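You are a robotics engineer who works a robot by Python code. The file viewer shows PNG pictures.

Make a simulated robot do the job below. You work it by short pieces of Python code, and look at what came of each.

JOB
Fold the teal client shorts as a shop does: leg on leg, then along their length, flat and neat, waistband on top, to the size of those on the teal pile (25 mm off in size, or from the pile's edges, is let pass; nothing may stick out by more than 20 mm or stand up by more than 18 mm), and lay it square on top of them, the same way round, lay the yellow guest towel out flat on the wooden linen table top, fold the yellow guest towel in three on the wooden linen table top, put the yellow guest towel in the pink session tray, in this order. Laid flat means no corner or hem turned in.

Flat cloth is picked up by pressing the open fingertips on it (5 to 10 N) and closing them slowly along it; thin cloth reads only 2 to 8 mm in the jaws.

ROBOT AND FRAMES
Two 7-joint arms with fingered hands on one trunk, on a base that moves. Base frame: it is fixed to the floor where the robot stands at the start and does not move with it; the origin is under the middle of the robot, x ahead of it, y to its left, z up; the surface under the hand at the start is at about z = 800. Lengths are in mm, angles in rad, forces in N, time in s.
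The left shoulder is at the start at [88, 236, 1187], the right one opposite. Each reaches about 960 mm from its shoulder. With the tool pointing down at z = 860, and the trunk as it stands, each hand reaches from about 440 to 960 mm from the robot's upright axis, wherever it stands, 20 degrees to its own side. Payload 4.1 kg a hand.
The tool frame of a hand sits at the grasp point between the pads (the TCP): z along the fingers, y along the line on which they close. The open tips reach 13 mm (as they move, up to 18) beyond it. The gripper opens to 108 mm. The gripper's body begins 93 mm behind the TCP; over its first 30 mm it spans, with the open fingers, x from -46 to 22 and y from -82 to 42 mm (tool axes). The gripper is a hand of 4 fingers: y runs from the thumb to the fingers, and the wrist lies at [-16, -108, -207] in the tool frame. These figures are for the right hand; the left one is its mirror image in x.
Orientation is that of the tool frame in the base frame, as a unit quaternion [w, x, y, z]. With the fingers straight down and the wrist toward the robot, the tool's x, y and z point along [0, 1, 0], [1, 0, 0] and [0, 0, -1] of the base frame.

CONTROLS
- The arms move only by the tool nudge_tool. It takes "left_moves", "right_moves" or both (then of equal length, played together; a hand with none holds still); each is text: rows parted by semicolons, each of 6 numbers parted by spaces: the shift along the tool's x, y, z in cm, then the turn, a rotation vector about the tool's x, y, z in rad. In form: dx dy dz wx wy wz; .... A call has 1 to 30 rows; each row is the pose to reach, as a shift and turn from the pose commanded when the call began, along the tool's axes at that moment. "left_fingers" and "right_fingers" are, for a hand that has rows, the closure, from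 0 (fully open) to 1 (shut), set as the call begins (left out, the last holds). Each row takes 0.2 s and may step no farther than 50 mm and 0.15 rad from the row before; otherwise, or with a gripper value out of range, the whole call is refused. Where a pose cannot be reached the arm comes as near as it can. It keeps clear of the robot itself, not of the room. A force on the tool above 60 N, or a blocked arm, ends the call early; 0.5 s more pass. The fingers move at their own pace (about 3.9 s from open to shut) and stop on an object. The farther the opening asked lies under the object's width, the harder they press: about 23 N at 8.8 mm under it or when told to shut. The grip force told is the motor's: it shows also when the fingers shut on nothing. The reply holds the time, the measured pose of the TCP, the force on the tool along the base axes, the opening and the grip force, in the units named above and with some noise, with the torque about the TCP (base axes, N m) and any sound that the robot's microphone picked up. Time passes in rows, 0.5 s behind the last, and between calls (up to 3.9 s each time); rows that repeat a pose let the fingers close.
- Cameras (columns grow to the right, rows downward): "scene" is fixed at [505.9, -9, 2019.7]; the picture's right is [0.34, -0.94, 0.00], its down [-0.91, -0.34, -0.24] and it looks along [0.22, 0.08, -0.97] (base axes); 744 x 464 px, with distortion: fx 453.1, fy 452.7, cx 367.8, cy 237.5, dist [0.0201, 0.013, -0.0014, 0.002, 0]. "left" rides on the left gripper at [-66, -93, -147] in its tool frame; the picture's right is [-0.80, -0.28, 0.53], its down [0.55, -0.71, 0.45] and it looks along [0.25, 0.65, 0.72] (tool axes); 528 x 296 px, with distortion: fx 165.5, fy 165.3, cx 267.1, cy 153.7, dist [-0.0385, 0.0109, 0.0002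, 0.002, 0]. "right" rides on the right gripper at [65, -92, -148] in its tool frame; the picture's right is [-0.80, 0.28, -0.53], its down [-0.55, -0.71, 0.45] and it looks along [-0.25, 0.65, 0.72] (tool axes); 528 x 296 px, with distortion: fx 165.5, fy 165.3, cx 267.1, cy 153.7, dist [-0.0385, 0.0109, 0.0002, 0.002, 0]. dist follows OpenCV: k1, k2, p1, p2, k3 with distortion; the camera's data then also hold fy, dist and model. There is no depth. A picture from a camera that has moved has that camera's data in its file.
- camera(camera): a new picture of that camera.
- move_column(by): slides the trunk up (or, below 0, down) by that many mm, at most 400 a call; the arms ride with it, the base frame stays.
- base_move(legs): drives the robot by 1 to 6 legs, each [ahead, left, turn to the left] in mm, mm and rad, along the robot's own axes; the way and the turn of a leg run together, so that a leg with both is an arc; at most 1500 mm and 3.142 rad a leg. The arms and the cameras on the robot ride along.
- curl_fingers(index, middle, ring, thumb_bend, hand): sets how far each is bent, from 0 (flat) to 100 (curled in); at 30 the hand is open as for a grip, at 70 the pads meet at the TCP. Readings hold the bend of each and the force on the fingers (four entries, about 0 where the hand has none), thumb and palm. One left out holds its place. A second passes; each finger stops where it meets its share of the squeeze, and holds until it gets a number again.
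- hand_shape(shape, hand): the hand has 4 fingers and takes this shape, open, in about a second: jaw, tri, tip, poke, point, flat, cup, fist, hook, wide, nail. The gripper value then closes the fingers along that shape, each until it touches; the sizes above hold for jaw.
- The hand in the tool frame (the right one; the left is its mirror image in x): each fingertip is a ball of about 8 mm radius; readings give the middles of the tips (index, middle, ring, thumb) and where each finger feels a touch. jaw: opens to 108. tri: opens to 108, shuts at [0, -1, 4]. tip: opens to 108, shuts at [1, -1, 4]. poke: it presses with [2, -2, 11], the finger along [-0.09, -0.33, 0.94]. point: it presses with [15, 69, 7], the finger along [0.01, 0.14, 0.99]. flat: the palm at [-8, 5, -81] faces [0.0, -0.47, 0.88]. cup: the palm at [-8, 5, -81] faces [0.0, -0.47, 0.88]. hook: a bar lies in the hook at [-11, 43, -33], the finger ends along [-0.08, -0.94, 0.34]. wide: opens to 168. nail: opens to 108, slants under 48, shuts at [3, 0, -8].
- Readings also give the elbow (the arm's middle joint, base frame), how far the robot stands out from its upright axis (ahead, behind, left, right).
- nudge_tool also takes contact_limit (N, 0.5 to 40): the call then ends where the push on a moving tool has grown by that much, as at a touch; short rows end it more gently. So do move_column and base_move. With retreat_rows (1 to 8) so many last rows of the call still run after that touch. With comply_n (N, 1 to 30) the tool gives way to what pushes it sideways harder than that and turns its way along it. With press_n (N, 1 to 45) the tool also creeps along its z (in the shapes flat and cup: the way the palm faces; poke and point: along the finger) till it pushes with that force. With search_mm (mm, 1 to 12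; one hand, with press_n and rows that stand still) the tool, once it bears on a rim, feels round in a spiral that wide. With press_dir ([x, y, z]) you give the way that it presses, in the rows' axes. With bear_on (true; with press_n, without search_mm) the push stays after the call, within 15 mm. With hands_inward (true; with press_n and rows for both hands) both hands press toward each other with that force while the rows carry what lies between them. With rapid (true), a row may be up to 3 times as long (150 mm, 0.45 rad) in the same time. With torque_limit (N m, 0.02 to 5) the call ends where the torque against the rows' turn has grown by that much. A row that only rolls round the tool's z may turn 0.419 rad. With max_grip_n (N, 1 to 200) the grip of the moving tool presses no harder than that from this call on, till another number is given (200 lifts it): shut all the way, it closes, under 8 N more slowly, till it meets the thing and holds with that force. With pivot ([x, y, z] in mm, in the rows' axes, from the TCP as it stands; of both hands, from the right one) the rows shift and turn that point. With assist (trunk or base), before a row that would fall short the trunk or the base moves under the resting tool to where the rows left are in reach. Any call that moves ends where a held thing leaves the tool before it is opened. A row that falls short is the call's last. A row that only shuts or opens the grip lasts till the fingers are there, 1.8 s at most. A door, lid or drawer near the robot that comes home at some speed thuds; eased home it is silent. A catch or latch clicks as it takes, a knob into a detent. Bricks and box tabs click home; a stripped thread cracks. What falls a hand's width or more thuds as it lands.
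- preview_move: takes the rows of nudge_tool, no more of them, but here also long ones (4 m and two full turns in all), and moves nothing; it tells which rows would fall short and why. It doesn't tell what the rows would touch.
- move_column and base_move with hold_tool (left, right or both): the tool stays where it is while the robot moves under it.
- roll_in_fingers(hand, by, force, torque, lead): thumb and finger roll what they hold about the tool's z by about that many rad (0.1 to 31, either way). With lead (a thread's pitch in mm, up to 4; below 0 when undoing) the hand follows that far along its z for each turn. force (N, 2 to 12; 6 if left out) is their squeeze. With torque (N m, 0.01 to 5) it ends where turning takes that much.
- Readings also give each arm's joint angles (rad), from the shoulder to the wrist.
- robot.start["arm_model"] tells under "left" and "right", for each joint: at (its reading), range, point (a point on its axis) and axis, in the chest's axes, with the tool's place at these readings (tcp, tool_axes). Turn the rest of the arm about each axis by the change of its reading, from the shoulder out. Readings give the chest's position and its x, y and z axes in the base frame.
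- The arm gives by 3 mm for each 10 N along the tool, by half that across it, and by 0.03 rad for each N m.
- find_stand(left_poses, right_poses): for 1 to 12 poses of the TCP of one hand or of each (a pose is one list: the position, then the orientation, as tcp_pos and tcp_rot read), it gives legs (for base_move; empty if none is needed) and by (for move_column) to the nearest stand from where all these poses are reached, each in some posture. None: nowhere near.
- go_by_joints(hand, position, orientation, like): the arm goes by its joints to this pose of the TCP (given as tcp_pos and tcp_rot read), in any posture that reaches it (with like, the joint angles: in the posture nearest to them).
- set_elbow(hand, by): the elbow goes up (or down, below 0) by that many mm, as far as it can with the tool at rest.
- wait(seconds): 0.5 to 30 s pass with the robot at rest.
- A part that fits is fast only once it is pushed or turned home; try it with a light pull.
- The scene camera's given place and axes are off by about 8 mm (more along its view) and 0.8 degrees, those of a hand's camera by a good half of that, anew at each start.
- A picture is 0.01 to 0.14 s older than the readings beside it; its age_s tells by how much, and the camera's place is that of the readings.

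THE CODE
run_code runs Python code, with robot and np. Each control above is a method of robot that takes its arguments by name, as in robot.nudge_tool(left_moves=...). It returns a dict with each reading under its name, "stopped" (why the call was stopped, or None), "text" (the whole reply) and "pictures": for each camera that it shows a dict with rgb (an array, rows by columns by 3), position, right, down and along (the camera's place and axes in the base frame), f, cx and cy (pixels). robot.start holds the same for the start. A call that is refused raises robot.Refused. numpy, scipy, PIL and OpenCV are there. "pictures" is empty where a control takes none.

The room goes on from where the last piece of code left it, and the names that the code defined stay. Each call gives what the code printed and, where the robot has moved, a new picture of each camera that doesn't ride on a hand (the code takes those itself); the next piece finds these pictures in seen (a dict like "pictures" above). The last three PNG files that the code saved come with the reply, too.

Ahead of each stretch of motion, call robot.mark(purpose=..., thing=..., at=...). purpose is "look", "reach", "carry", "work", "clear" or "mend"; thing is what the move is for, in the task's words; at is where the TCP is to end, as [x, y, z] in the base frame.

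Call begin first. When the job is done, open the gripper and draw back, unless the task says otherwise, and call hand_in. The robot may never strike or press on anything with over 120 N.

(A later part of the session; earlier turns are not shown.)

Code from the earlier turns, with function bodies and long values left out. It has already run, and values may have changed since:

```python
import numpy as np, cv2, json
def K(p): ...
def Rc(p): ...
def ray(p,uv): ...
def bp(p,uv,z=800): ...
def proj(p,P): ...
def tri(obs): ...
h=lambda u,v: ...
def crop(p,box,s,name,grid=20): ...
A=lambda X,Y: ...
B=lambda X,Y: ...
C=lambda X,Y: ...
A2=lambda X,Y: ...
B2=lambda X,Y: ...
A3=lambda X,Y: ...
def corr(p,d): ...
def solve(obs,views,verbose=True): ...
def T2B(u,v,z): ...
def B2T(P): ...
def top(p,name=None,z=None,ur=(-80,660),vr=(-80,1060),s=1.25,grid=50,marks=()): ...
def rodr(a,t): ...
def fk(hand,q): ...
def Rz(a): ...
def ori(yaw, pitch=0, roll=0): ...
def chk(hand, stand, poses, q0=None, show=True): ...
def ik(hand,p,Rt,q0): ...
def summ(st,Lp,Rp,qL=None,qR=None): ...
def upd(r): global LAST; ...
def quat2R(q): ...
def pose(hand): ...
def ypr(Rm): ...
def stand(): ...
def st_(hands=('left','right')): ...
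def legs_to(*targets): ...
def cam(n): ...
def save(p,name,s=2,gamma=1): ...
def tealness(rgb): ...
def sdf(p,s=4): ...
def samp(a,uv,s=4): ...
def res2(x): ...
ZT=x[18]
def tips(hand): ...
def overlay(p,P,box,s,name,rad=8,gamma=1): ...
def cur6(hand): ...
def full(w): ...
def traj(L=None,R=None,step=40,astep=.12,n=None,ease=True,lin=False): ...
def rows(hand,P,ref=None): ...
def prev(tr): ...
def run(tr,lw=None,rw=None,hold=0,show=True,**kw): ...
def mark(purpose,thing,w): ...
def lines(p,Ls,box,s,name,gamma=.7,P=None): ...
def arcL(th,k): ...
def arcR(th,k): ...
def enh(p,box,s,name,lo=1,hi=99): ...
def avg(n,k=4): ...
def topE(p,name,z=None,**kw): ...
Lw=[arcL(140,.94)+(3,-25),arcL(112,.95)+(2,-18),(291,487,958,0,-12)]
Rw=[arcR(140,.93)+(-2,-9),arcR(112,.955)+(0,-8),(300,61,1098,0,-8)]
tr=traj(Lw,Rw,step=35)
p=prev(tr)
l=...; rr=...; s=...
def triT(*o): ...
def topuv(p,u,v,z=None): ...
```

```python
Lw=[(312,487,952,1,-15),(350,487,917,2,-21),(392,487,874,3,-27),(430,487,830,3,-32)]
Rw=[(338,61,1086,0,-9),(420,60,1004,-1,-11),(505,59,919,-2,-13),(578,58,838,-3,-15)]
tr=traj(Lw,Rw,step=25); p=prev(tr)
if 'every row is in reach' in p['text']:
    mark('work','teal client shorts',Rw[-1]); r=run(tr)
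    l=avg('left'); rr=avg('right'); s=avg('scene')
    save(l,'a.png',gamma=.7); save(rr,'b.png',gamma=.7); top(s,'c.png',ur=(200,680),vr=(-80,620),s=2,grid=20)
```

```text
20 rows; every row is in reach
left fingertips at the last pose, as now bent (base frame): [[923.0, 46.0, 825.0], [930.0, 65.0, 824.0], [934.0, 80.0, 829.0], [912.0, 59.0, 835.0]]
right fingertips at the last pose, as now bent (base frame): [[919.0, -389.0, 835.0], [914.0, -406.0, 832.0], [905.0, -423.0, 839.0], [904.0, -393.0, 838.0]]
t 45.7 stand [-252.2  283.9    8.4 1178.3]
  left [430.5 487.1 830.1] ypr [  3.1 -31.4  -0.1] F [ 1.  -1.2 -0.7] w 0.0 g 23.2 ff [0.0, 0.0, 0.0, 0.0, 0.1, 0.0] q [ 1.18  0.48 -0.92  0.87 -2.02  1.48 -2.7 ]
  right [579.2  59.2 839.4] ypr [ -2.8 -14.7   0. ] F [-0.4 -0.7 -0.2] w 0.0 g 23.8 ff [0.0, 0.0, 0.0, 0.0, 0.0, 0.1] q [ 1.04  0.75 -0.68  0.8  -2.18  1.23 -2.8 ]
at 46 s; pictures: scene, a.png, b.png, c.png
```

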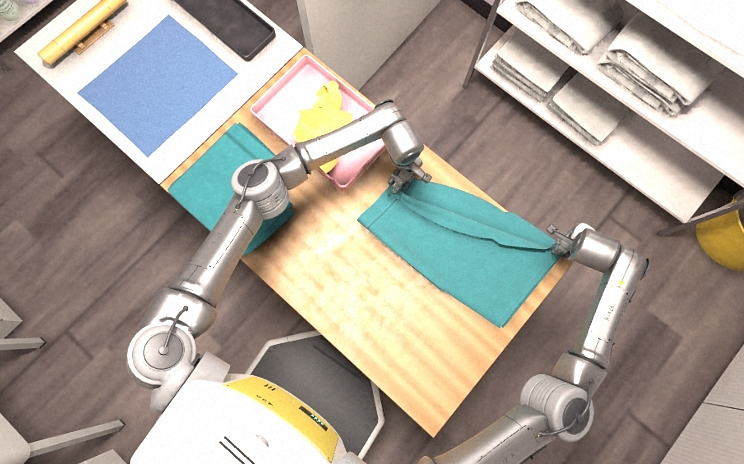

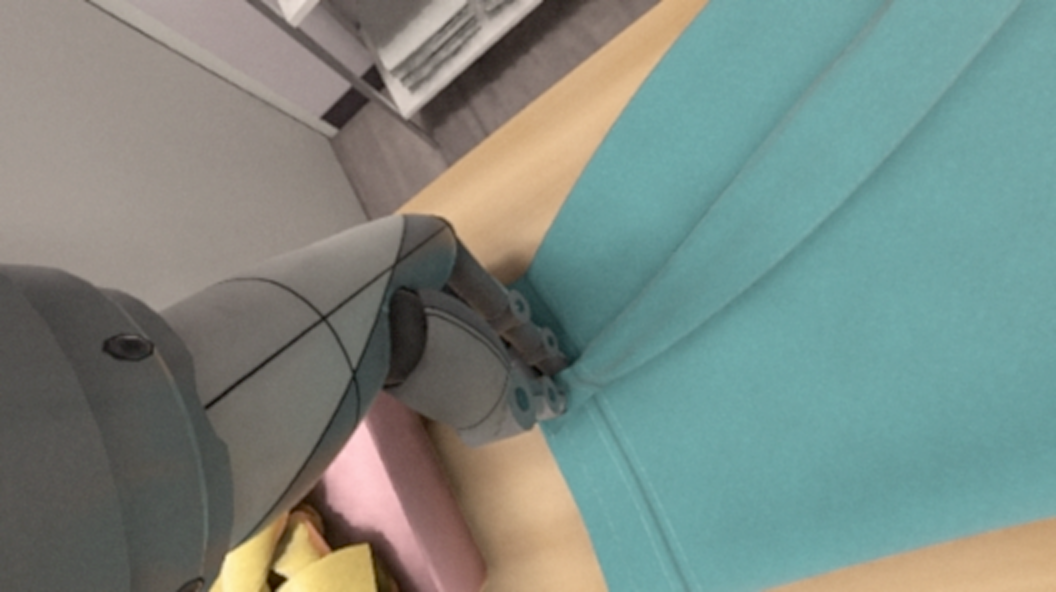

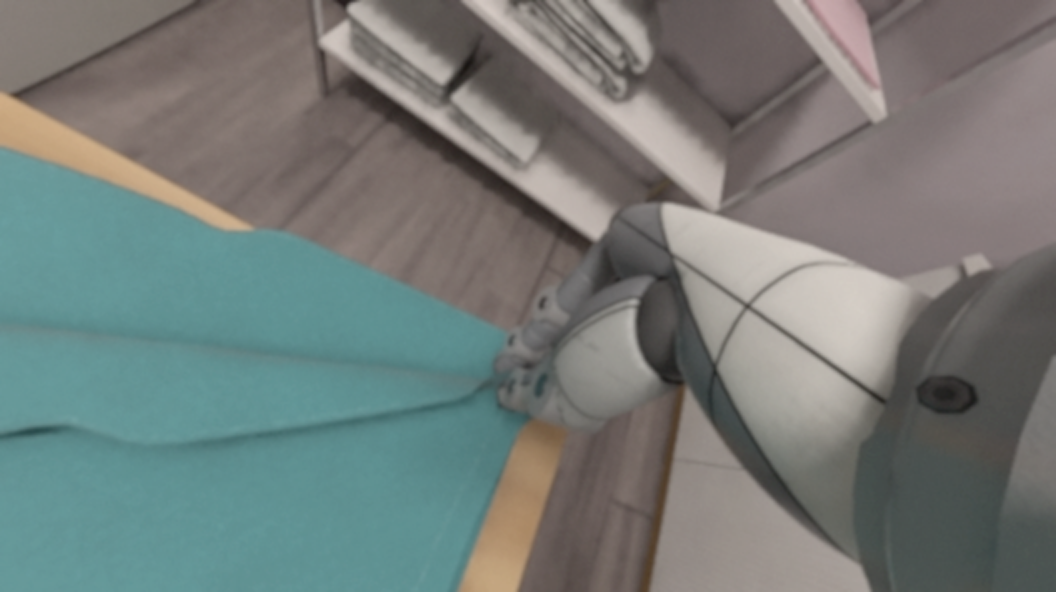

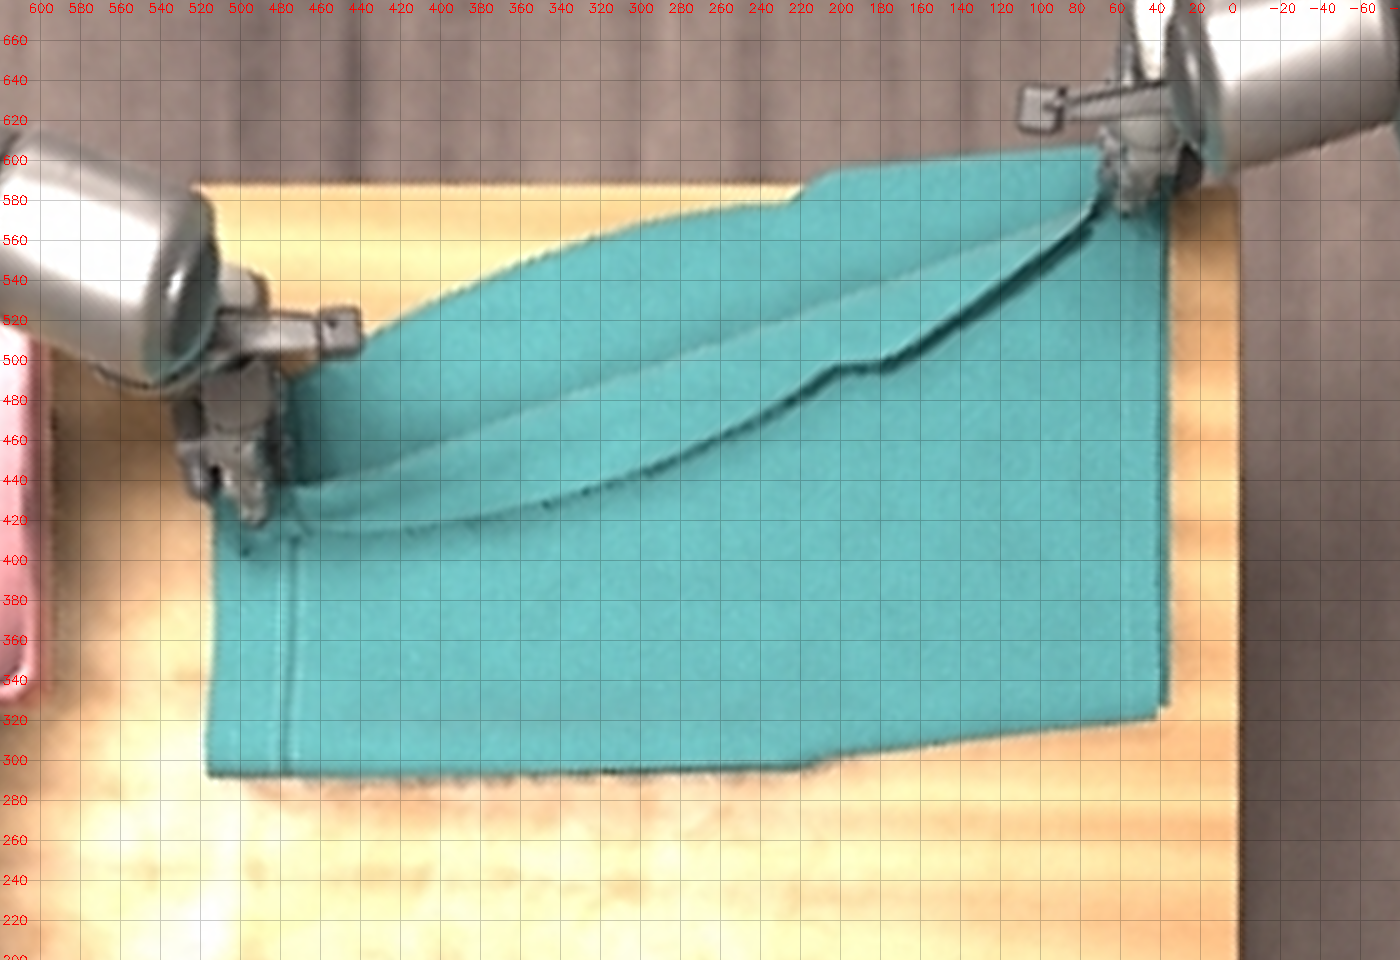

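```python
mark('clear','teal client shorts',(470,487,840))
r=run(traj(L=[(445,487,829,3,-26),(475,487,834,3,-18)],n=8),lw=34); print(B2T(tips('left')).round(1))
l=avg('left'); rr=avg('right'); s=avg('scene')
save(l,'a.png',gamma=.7); save(rr,'b.png',gamma=.7); top(s,'c.png',ur=(200,680),vr=(-80,620),s=2,grid=20)
```

```text
t 48.1 stand [-252.2  283.9    8.4 1177.6]
  left [474.6 487.7 833.7] ypr [  2.7 -18.7  -0. ] F [ 1.  -0.4 -0.3] w 34.6 g 0.1 ff [0.1, 0.0, 0.1, 0.0, 0.1, 0.1] q [ 1.17  0.5  -0.9   0.93 -2.13  1.31 -2.66]
[[496.9 480.1 821. ]
 [496.  498.6 822.3]
 [496.8 515.3 826. ]
 [450.  488.2 838.6]]
at 48 s; pictures: scene, a.png, b.png, c.png
```

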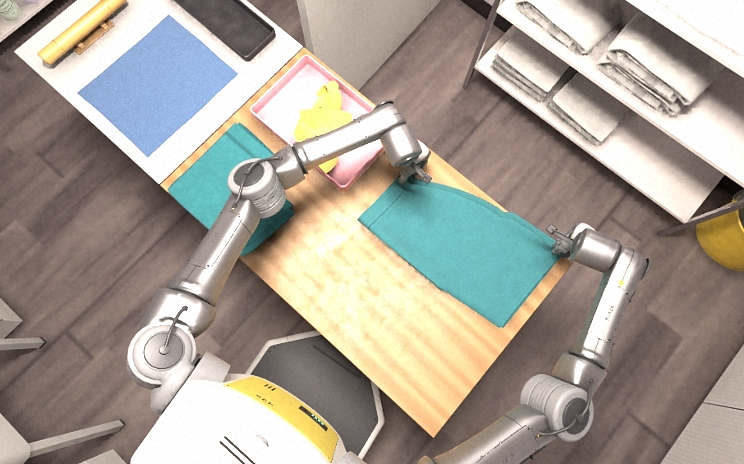

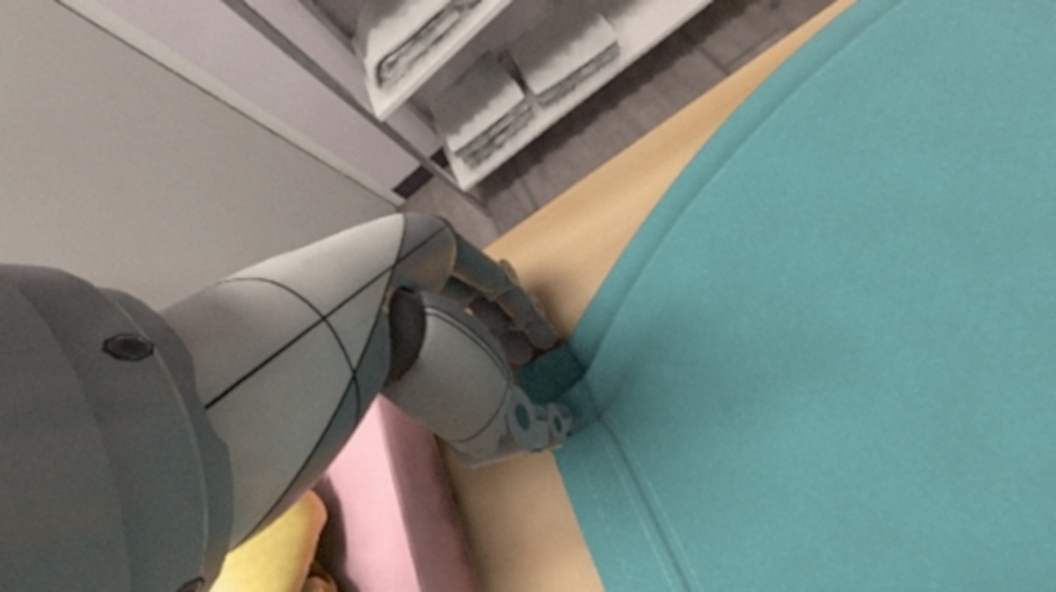

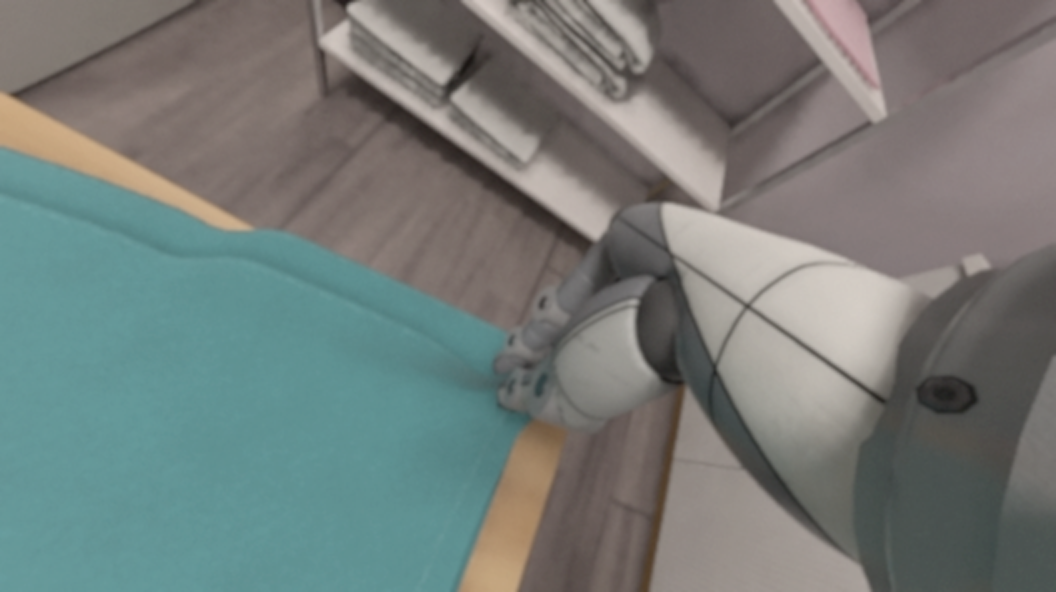

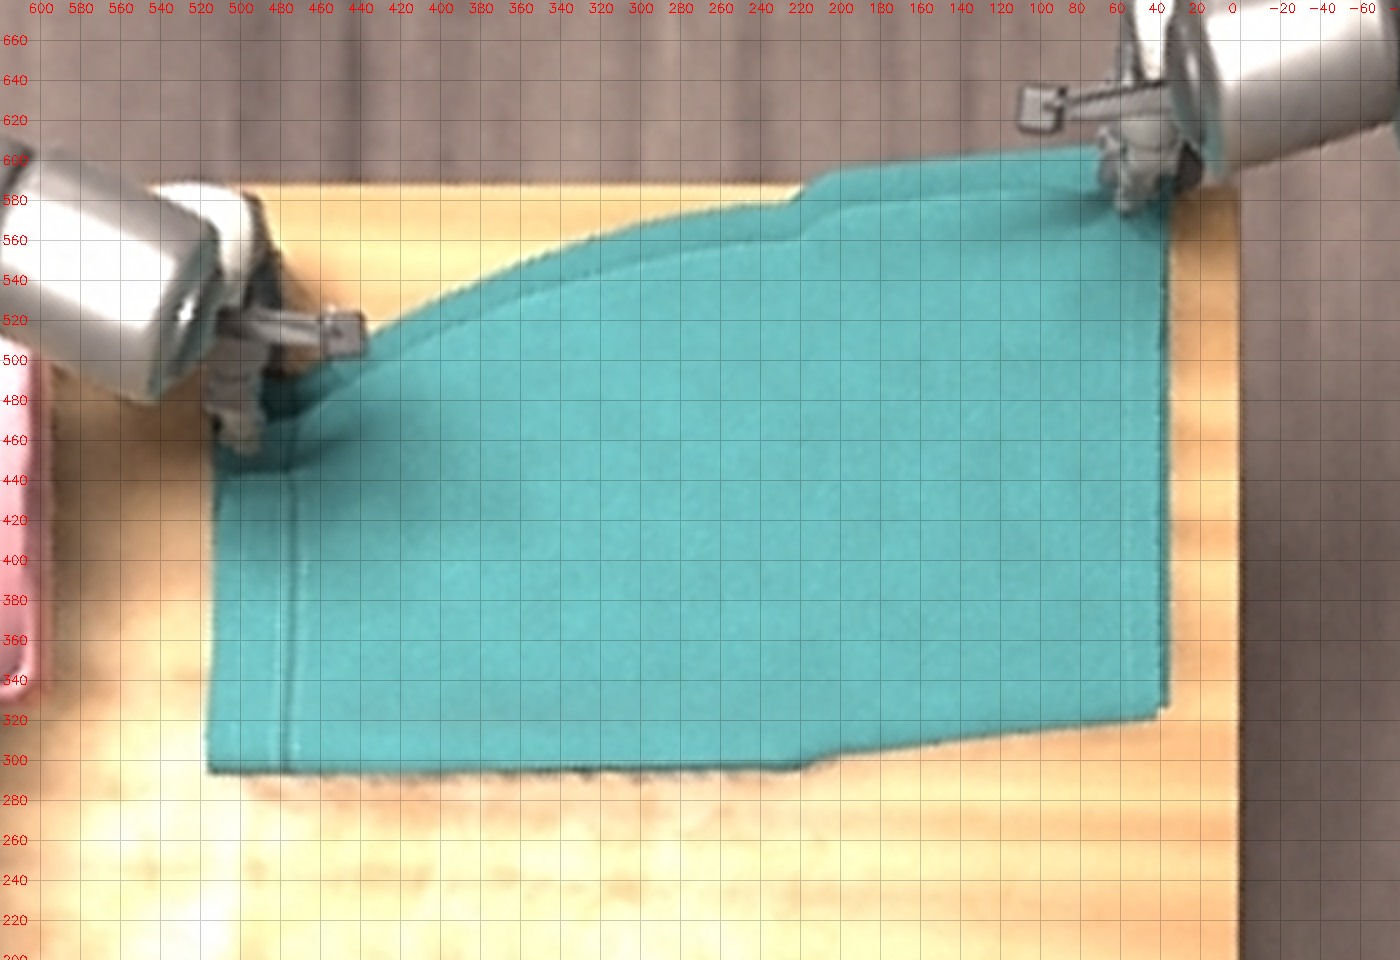

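```python
tr=traj(R=[(592,57,830,-3,-13),(602,56,822,-3,-11)],n=6); p=prev(tr)
mark('work','teal client shorts',(602,56,822)); r=run(tr); print(B2T(tips('right')).round(1))
l=avg('left'); rr=avg('right'); s=avg('scene')
enh(l,(220,100,400,296),5,'a.png'); save(rr,'b.png',gamma=.7); topE(s,'c.png',ur=(260,660),vr=(-20,560),s=2.4,grid=20)
```

```text
6 rows; every row is in reach
right fingertips at the last pose, as now bent (base frame): [[940.0, -400.0, 817.0], [935.0, -416.0, 815.0], [925.0, -434.0, 821.0], [925.0, -403.0, 820.0]]
t 49.8 stand [-252.2  283.9    8.4 1177.6]
  right [601.6  55.8 821.6] ypr [ -2.8 -11.   -0. ] F [-2.2  0.8 -0.1] w 0.0 g 23.3 ff [0.0, 0.0, 0.0, 0.0, 0.1, 0.1] q [ 1.04  0.71 -0.68  0.71 -2.2   1.12 -2.84]
[[603.2  65.4 817.2]
 [604.4  48.1 814.8]
 [601.   28.7 821.4]
 [589.5  57.2 819.6]]
at 50 s; pictures: scene, a.png, b.png, c.png
```

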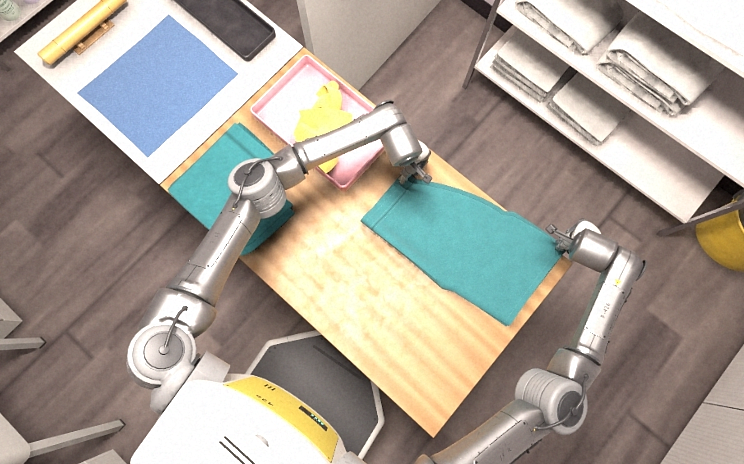

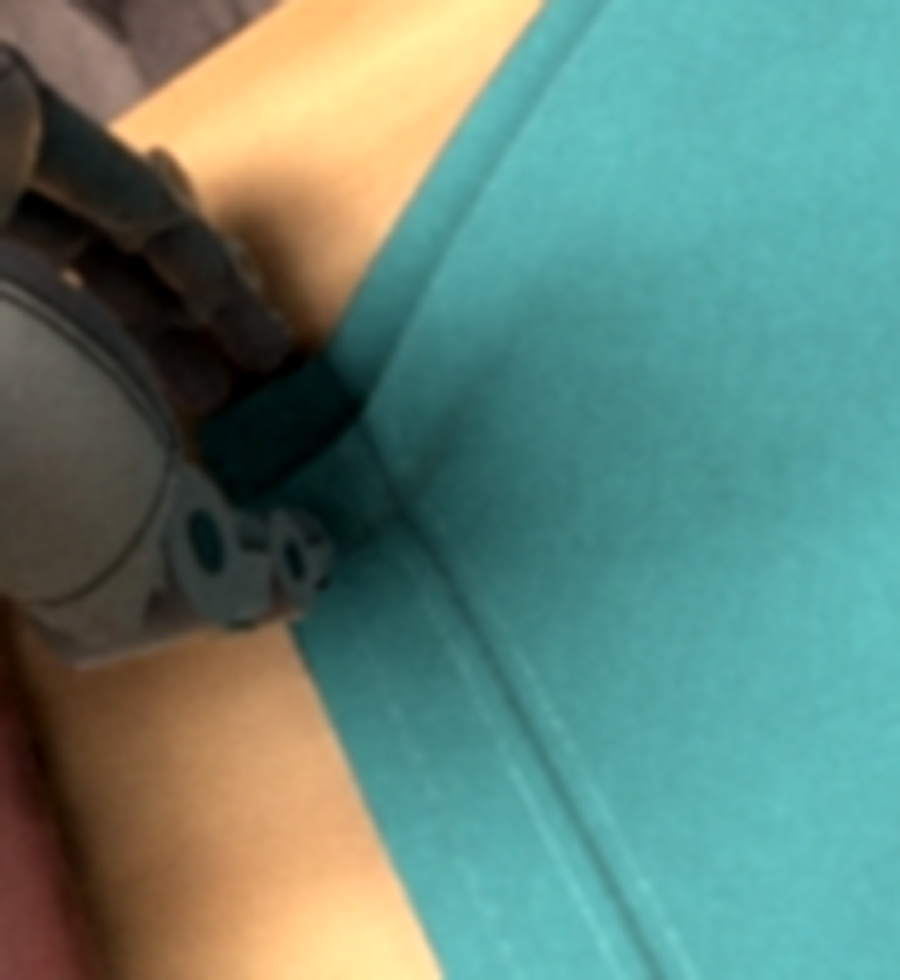

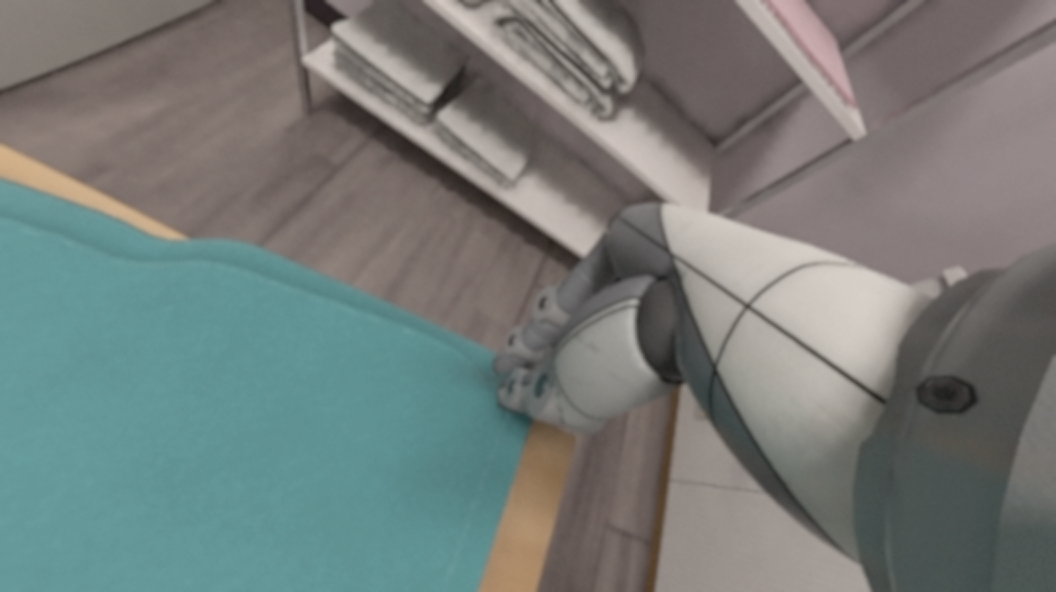

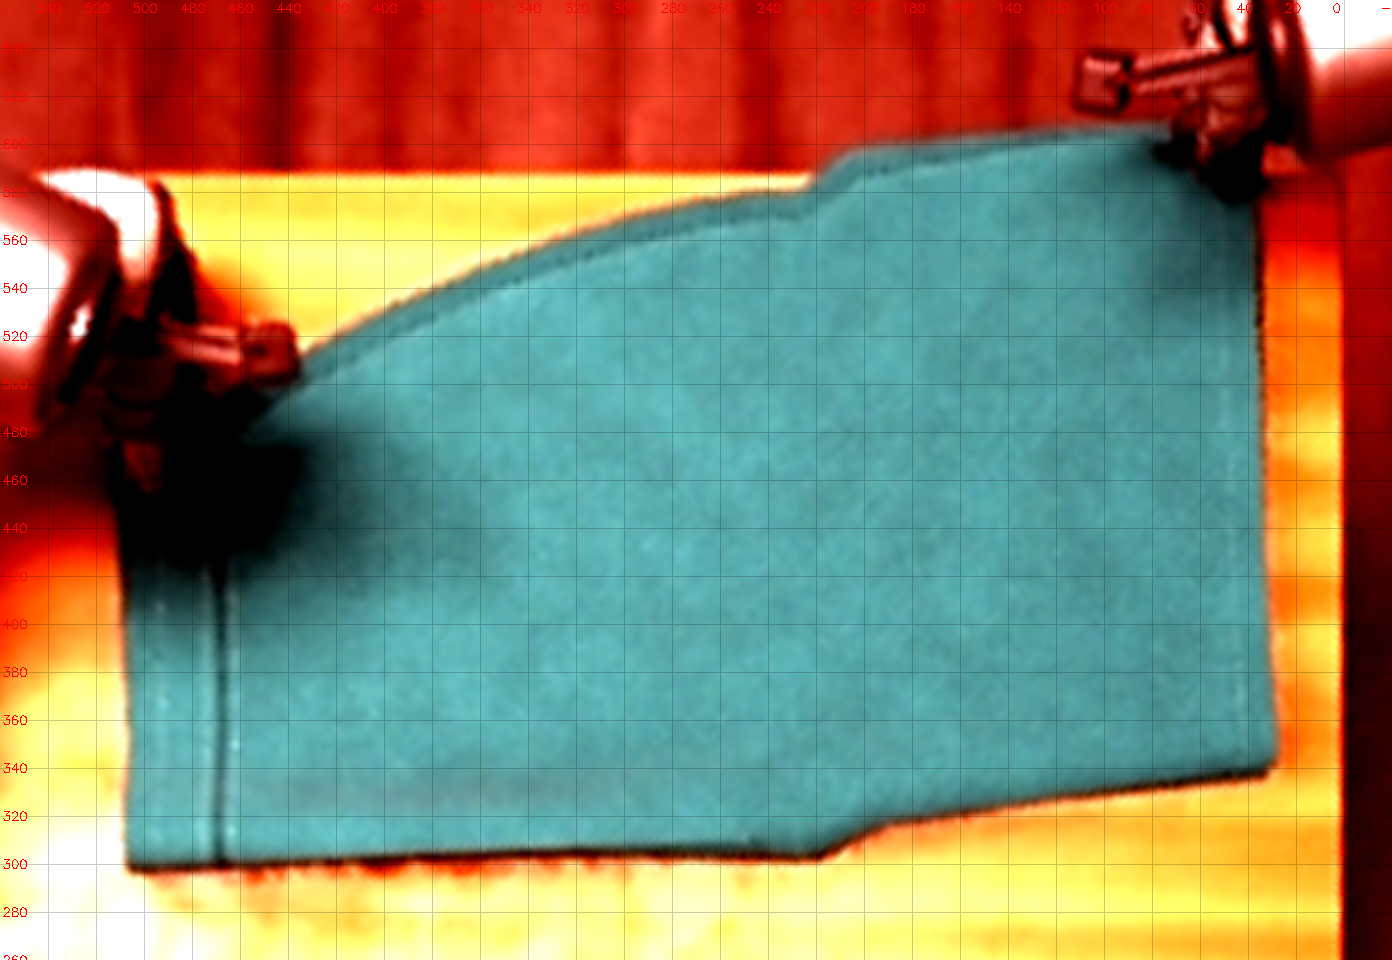

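```python
def xfer(w,s_from,s_to):
    w=full(w); d=Rz(np.radians(s_to[2]-s_from[2]))[:2,:2]@(w[:2]-np.array(s_from[:2]))+np.array(s_to[:2])
    return np.r_[d,w[2],w[3]+s_to[2]-s_from[2],w[4],w[5]]
def arcpts(s0,targets,n=20):
    out=[];s=np.array(s0[:3],float)
    for t in targets:
        th=np.radians(t[2]-s[2]); d=Rz(-np.radians(s[2])-th/2)[:2,:2]@(np.array(t[:2])-s[:2])
        if abs(th)>1e-4: d*=th/2/np.sin(th/2)
        p=s[:2].copy()
        for i in range(n): p=p+Rz(np.radians(s[2])+th*(i+.5)/n)[:2,:2]@d/n; out.append(p)
        s=np.array(t,float)
    return np.array(out)
ST3=(170,-375,68); route=[(-365,-40,25),(-70,-365,58),ST3]
print('min dist to table leg',np.linalg.norm(arcpts(stand(),route)-[30,30],axis=1).min())
summ(ST3+(1177,),[(330,236,920,90,0),(330,236,815,90,0),(330,236,1120,90,0)],[(545,236,920,90,0),(545,236,815,90,0),(545,236,1120,90,0)])
TL=xfer((330,236,930,90),ST3,stand()); TR=xfer((545,236,930,90),ST3,stand()); print(TL.round(),TR.round())
mark('clear','teal client shorts',(612,56,835))
r=run(traj(R=[(607,56,824,-3,-10),(613,56,836,-3,-7)],n=5),rw=50)
tr=traj([(474,486,875,6,-12),TL],[(605,65,885,0,-3),TR],step=40); p=prev(tr)
if 'every row is in reach' in p['text']:
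    mark('clear','teal client shorts',TR); r=run(tr,lw=50)
    l=avg('left'); rr=avg('right'); s=avg('scene')
    save(l,'a.png',gamma=.7); save(rr,'b.png',gamma=.7); top(s,'c.png',ur=(200,680),vr=(-80,620),s=2,grid=20)
```

```text
min dist to table leg 362.08931676772164
(170, -375, 68, 1177) L   0/0.00/m0.68/e1.7   0/0.00/m0.68/e1.6   0/0.00/m0.63/e1.7 | R   0/0.00/m0.51/e1.5   0/0.00/m0.64/e1.4   0/0.00/m0.32/e1.4
[356. 455. 930.  30.   0.   0.] [465. 269. 930.  30.   0.   0.]
t 51.2 stand [-252.2  283.9    8.4 1177.6]
  right [613.5  55.7 836.1] ypr [-2.9 -7.  -0.2] F [ 0.6 -0.3 -0.9] w 51.1 g 0.2 ff [0.0, 0.0, 0.0, 0.1, 0.0, 0.1] q [ 1.04  0.74 -0.68  0.76 -2.22  1.08 -2.8 ]
11 rows; every row is in reach
left fingertips at the last pose, as now bent (base frame): [[870.0, 46.0, 926.0], [866.0, 64.0, 926.0], [864.0, 81.0, 930.0], [819.0, 48.0, 927.0]]
right fingertips at the last pose, as now bent (base frame): [[913.0, -146.0, 927.0], [916.0, -165.0, 927.0], [919.0, -182.0, 930.0], [850.0, -169.0, 927.0]]
t 54.4 stand [-252.2  283.9    8.4 1178.2]
  left [355.4 454.1 929.6] ypr [30.4  0.2 -0. ] F [1.4 1.1 1.5] w 48.6 g 0.1 ff [0.0, 0.0, 0.0, 0.1, 0.0, 0.0] q [ 1.26  0.69 -1.06  1.78 -2.37  1.75 -1.57]
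  right [464.4 269.7 930.8] ypr [30.2 -0.   0.4] F [ 0.2 -1.7 -0.7] w 51.1 g 0.1 ff [0.0, 0.1, 0.0, 0.0, 0.0, 0.0] q [ 1.02  0.76 -0.72  1.52 -2.17  1.25 -2.73]
at 54 s; pictures: scene, a.png, b.png, c.png
```

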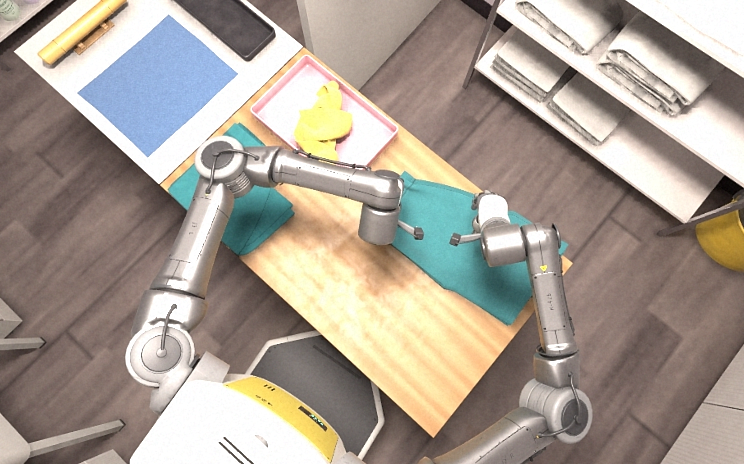

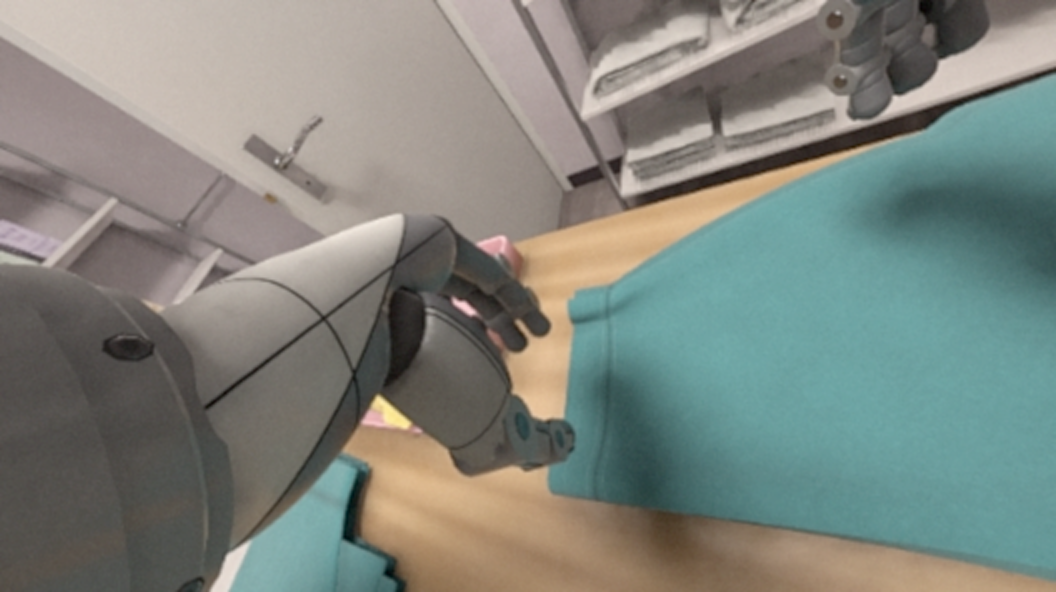

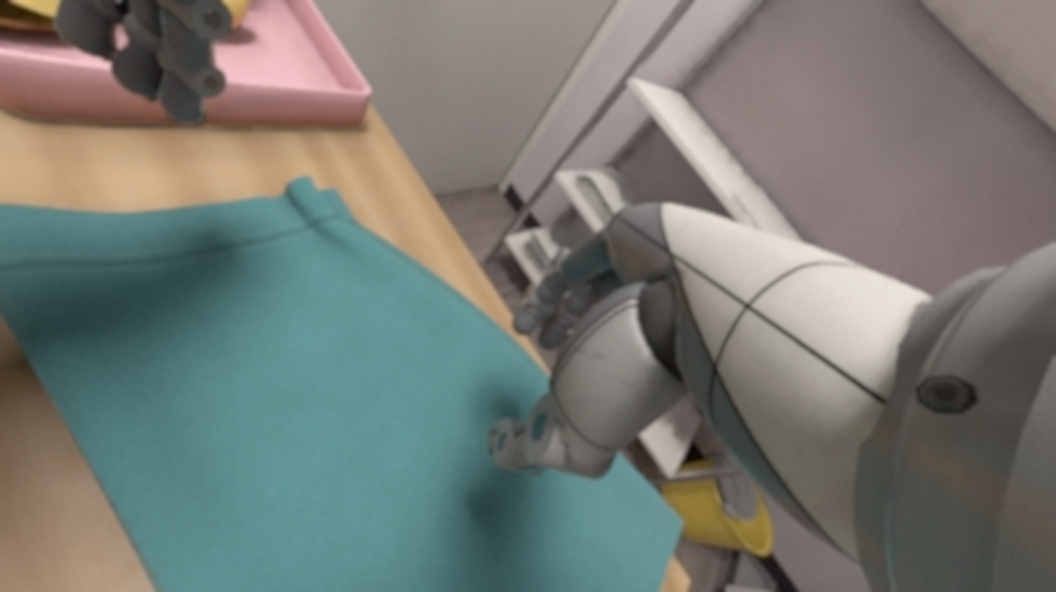

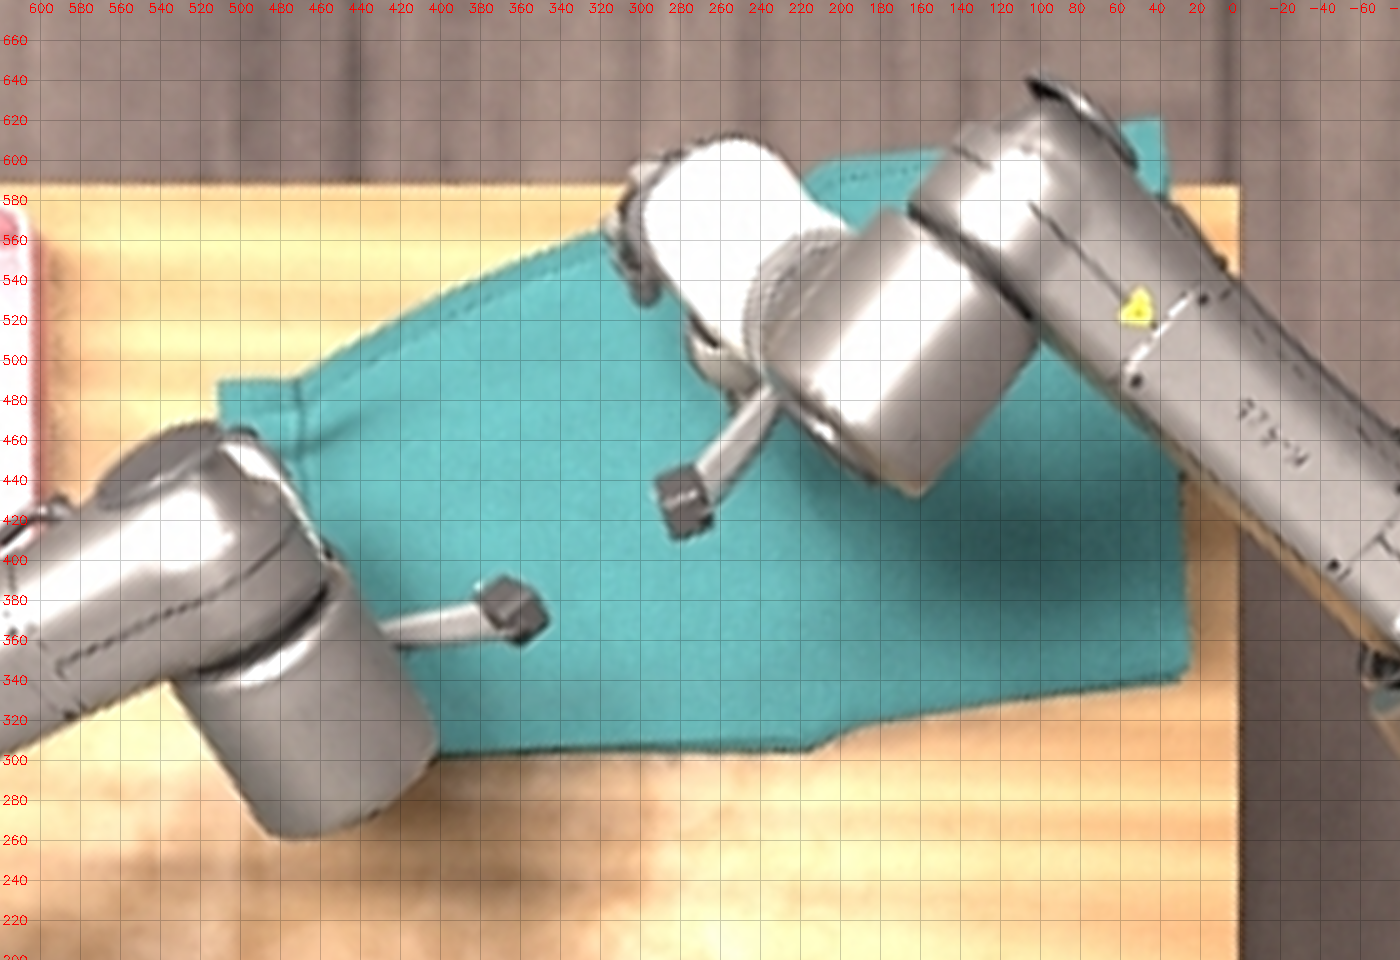

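```python
mark('reach','teal client shorts',(545,236,930))
lg=legs_to(*route); print(lg)
r=upd(robot.base_move(legs=lg)); st_()
l=avg('left'); rr=avg('right'); s=avg('scene')
save(l,'a.png',gamma=.7); save(rr,'b.png',gamma=.7); top(s,'c.png',ur=(200,680),vr=(-80,620),s=2,grid=20)
```

```text
[[-201.8, -278.8, 0.2903], [5.7, -445.0, 0.576], [100.2, -218.7, 0.1745]]
t 61.1 stand [ 179.8 -380.9   69.5 1178.2]
  left [321.4 235.2 929.8] ypr [91.6  0.2  0. ] F [-0.5  2.4  1.1] w 48.6 g 0.0 ff [0.0, 0.0, 0.0, 0.0, 0.0, 0.1] q [ 1.26  0.69 -1.06  1.78 -2.37  1.75 -1.57]
  right [534.8 242.  931.2] ypr [91.3  0.2  0.2] F [-0.1 -1.1 -2.6] w 51.1 g 0.1 ff [0.0, 0.0, 0.0, 0.0, 0.0, 0.0] q [ 1.02  0.76 -0.72  1.52 -2.18  1.25 -2.72]
at 61 s; pictures: scene, a.png, b.png, c.png
```

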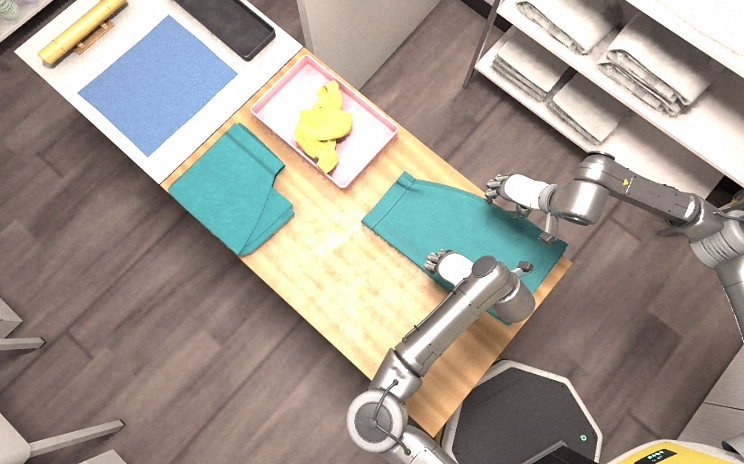

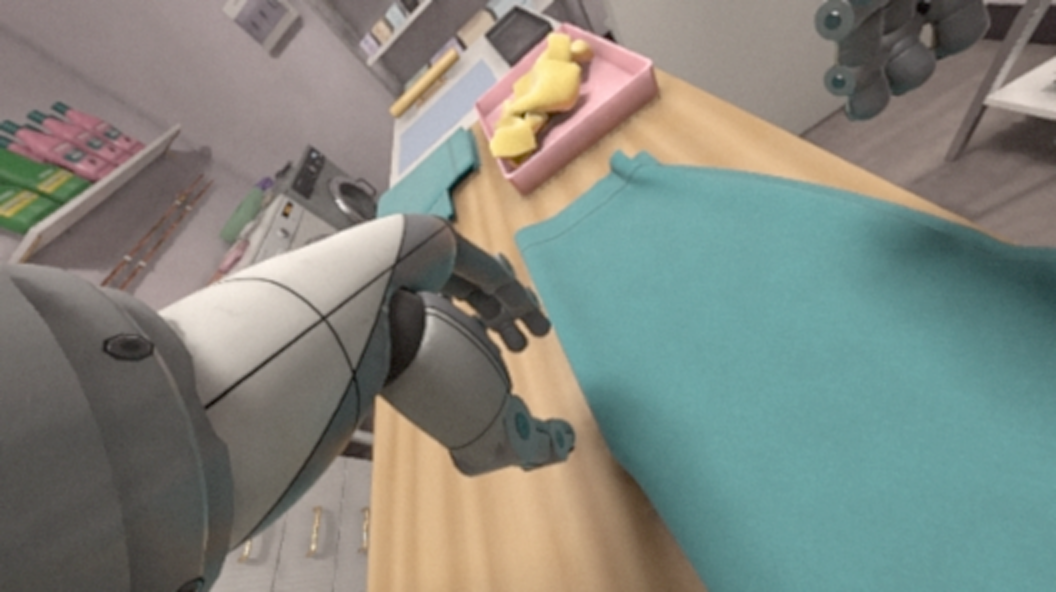

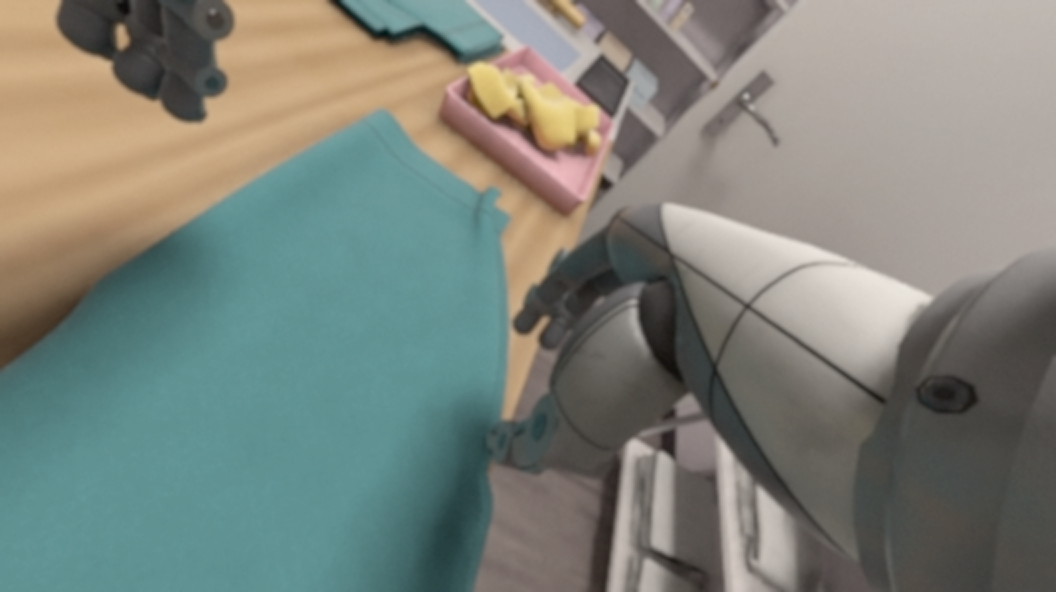

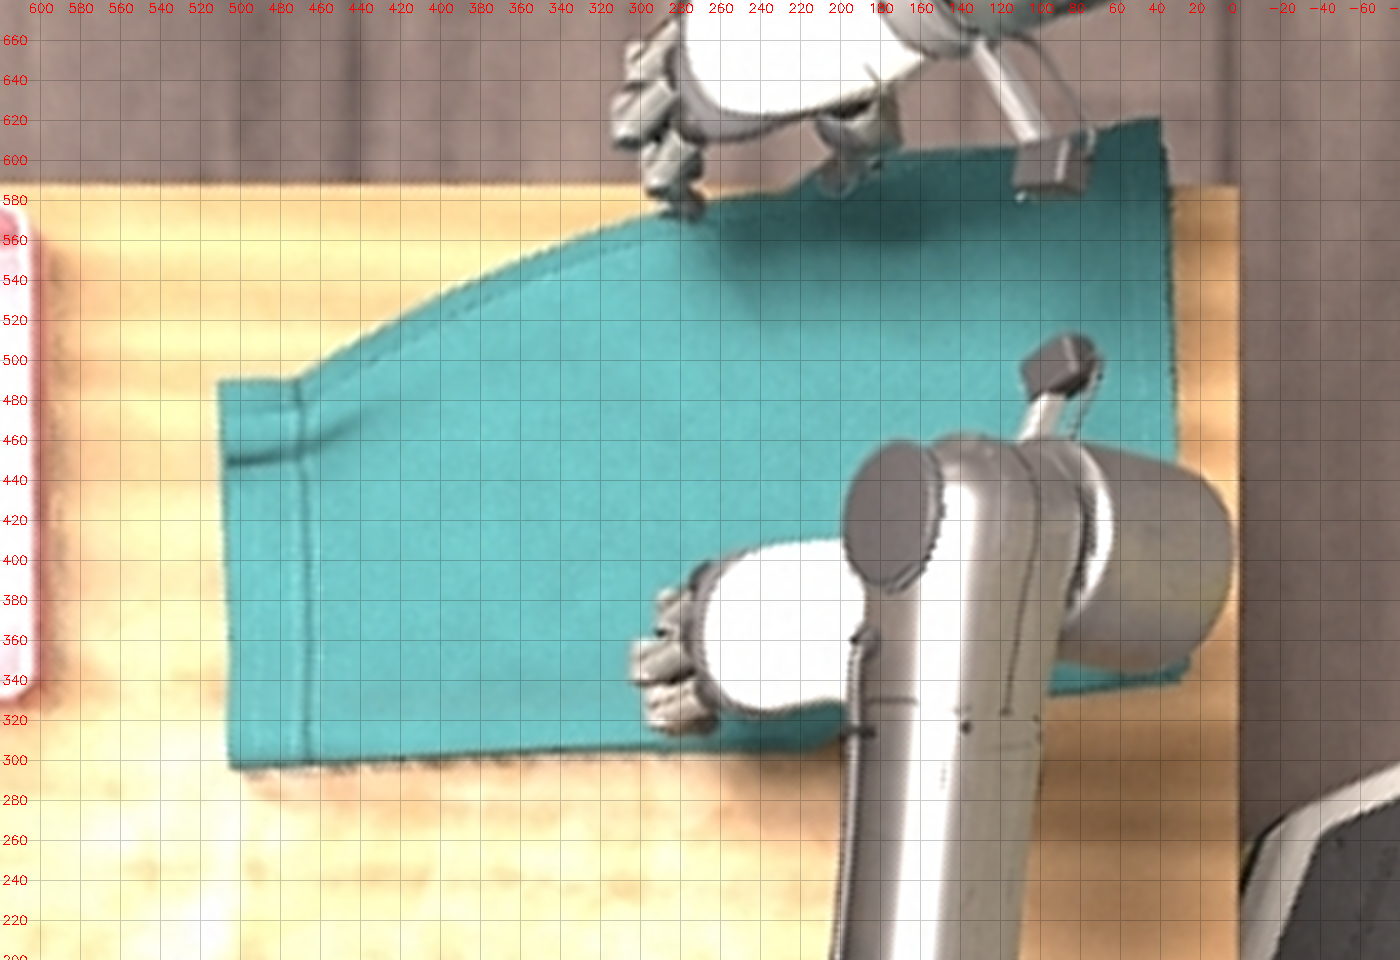

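```python
overlay(s,np.r_[tips('left'),tips('right')],(400,150,560,300),7,'a.png')
top(l,'b.png',ur=(200,680),vr=(20,720),s=2,grid=20); top(rr,'c.png',ur=(200,680),vr=(20,720),s=2,grid=20)
```

```text
at 61 s; pictures: a.png, b.png, c.png
```

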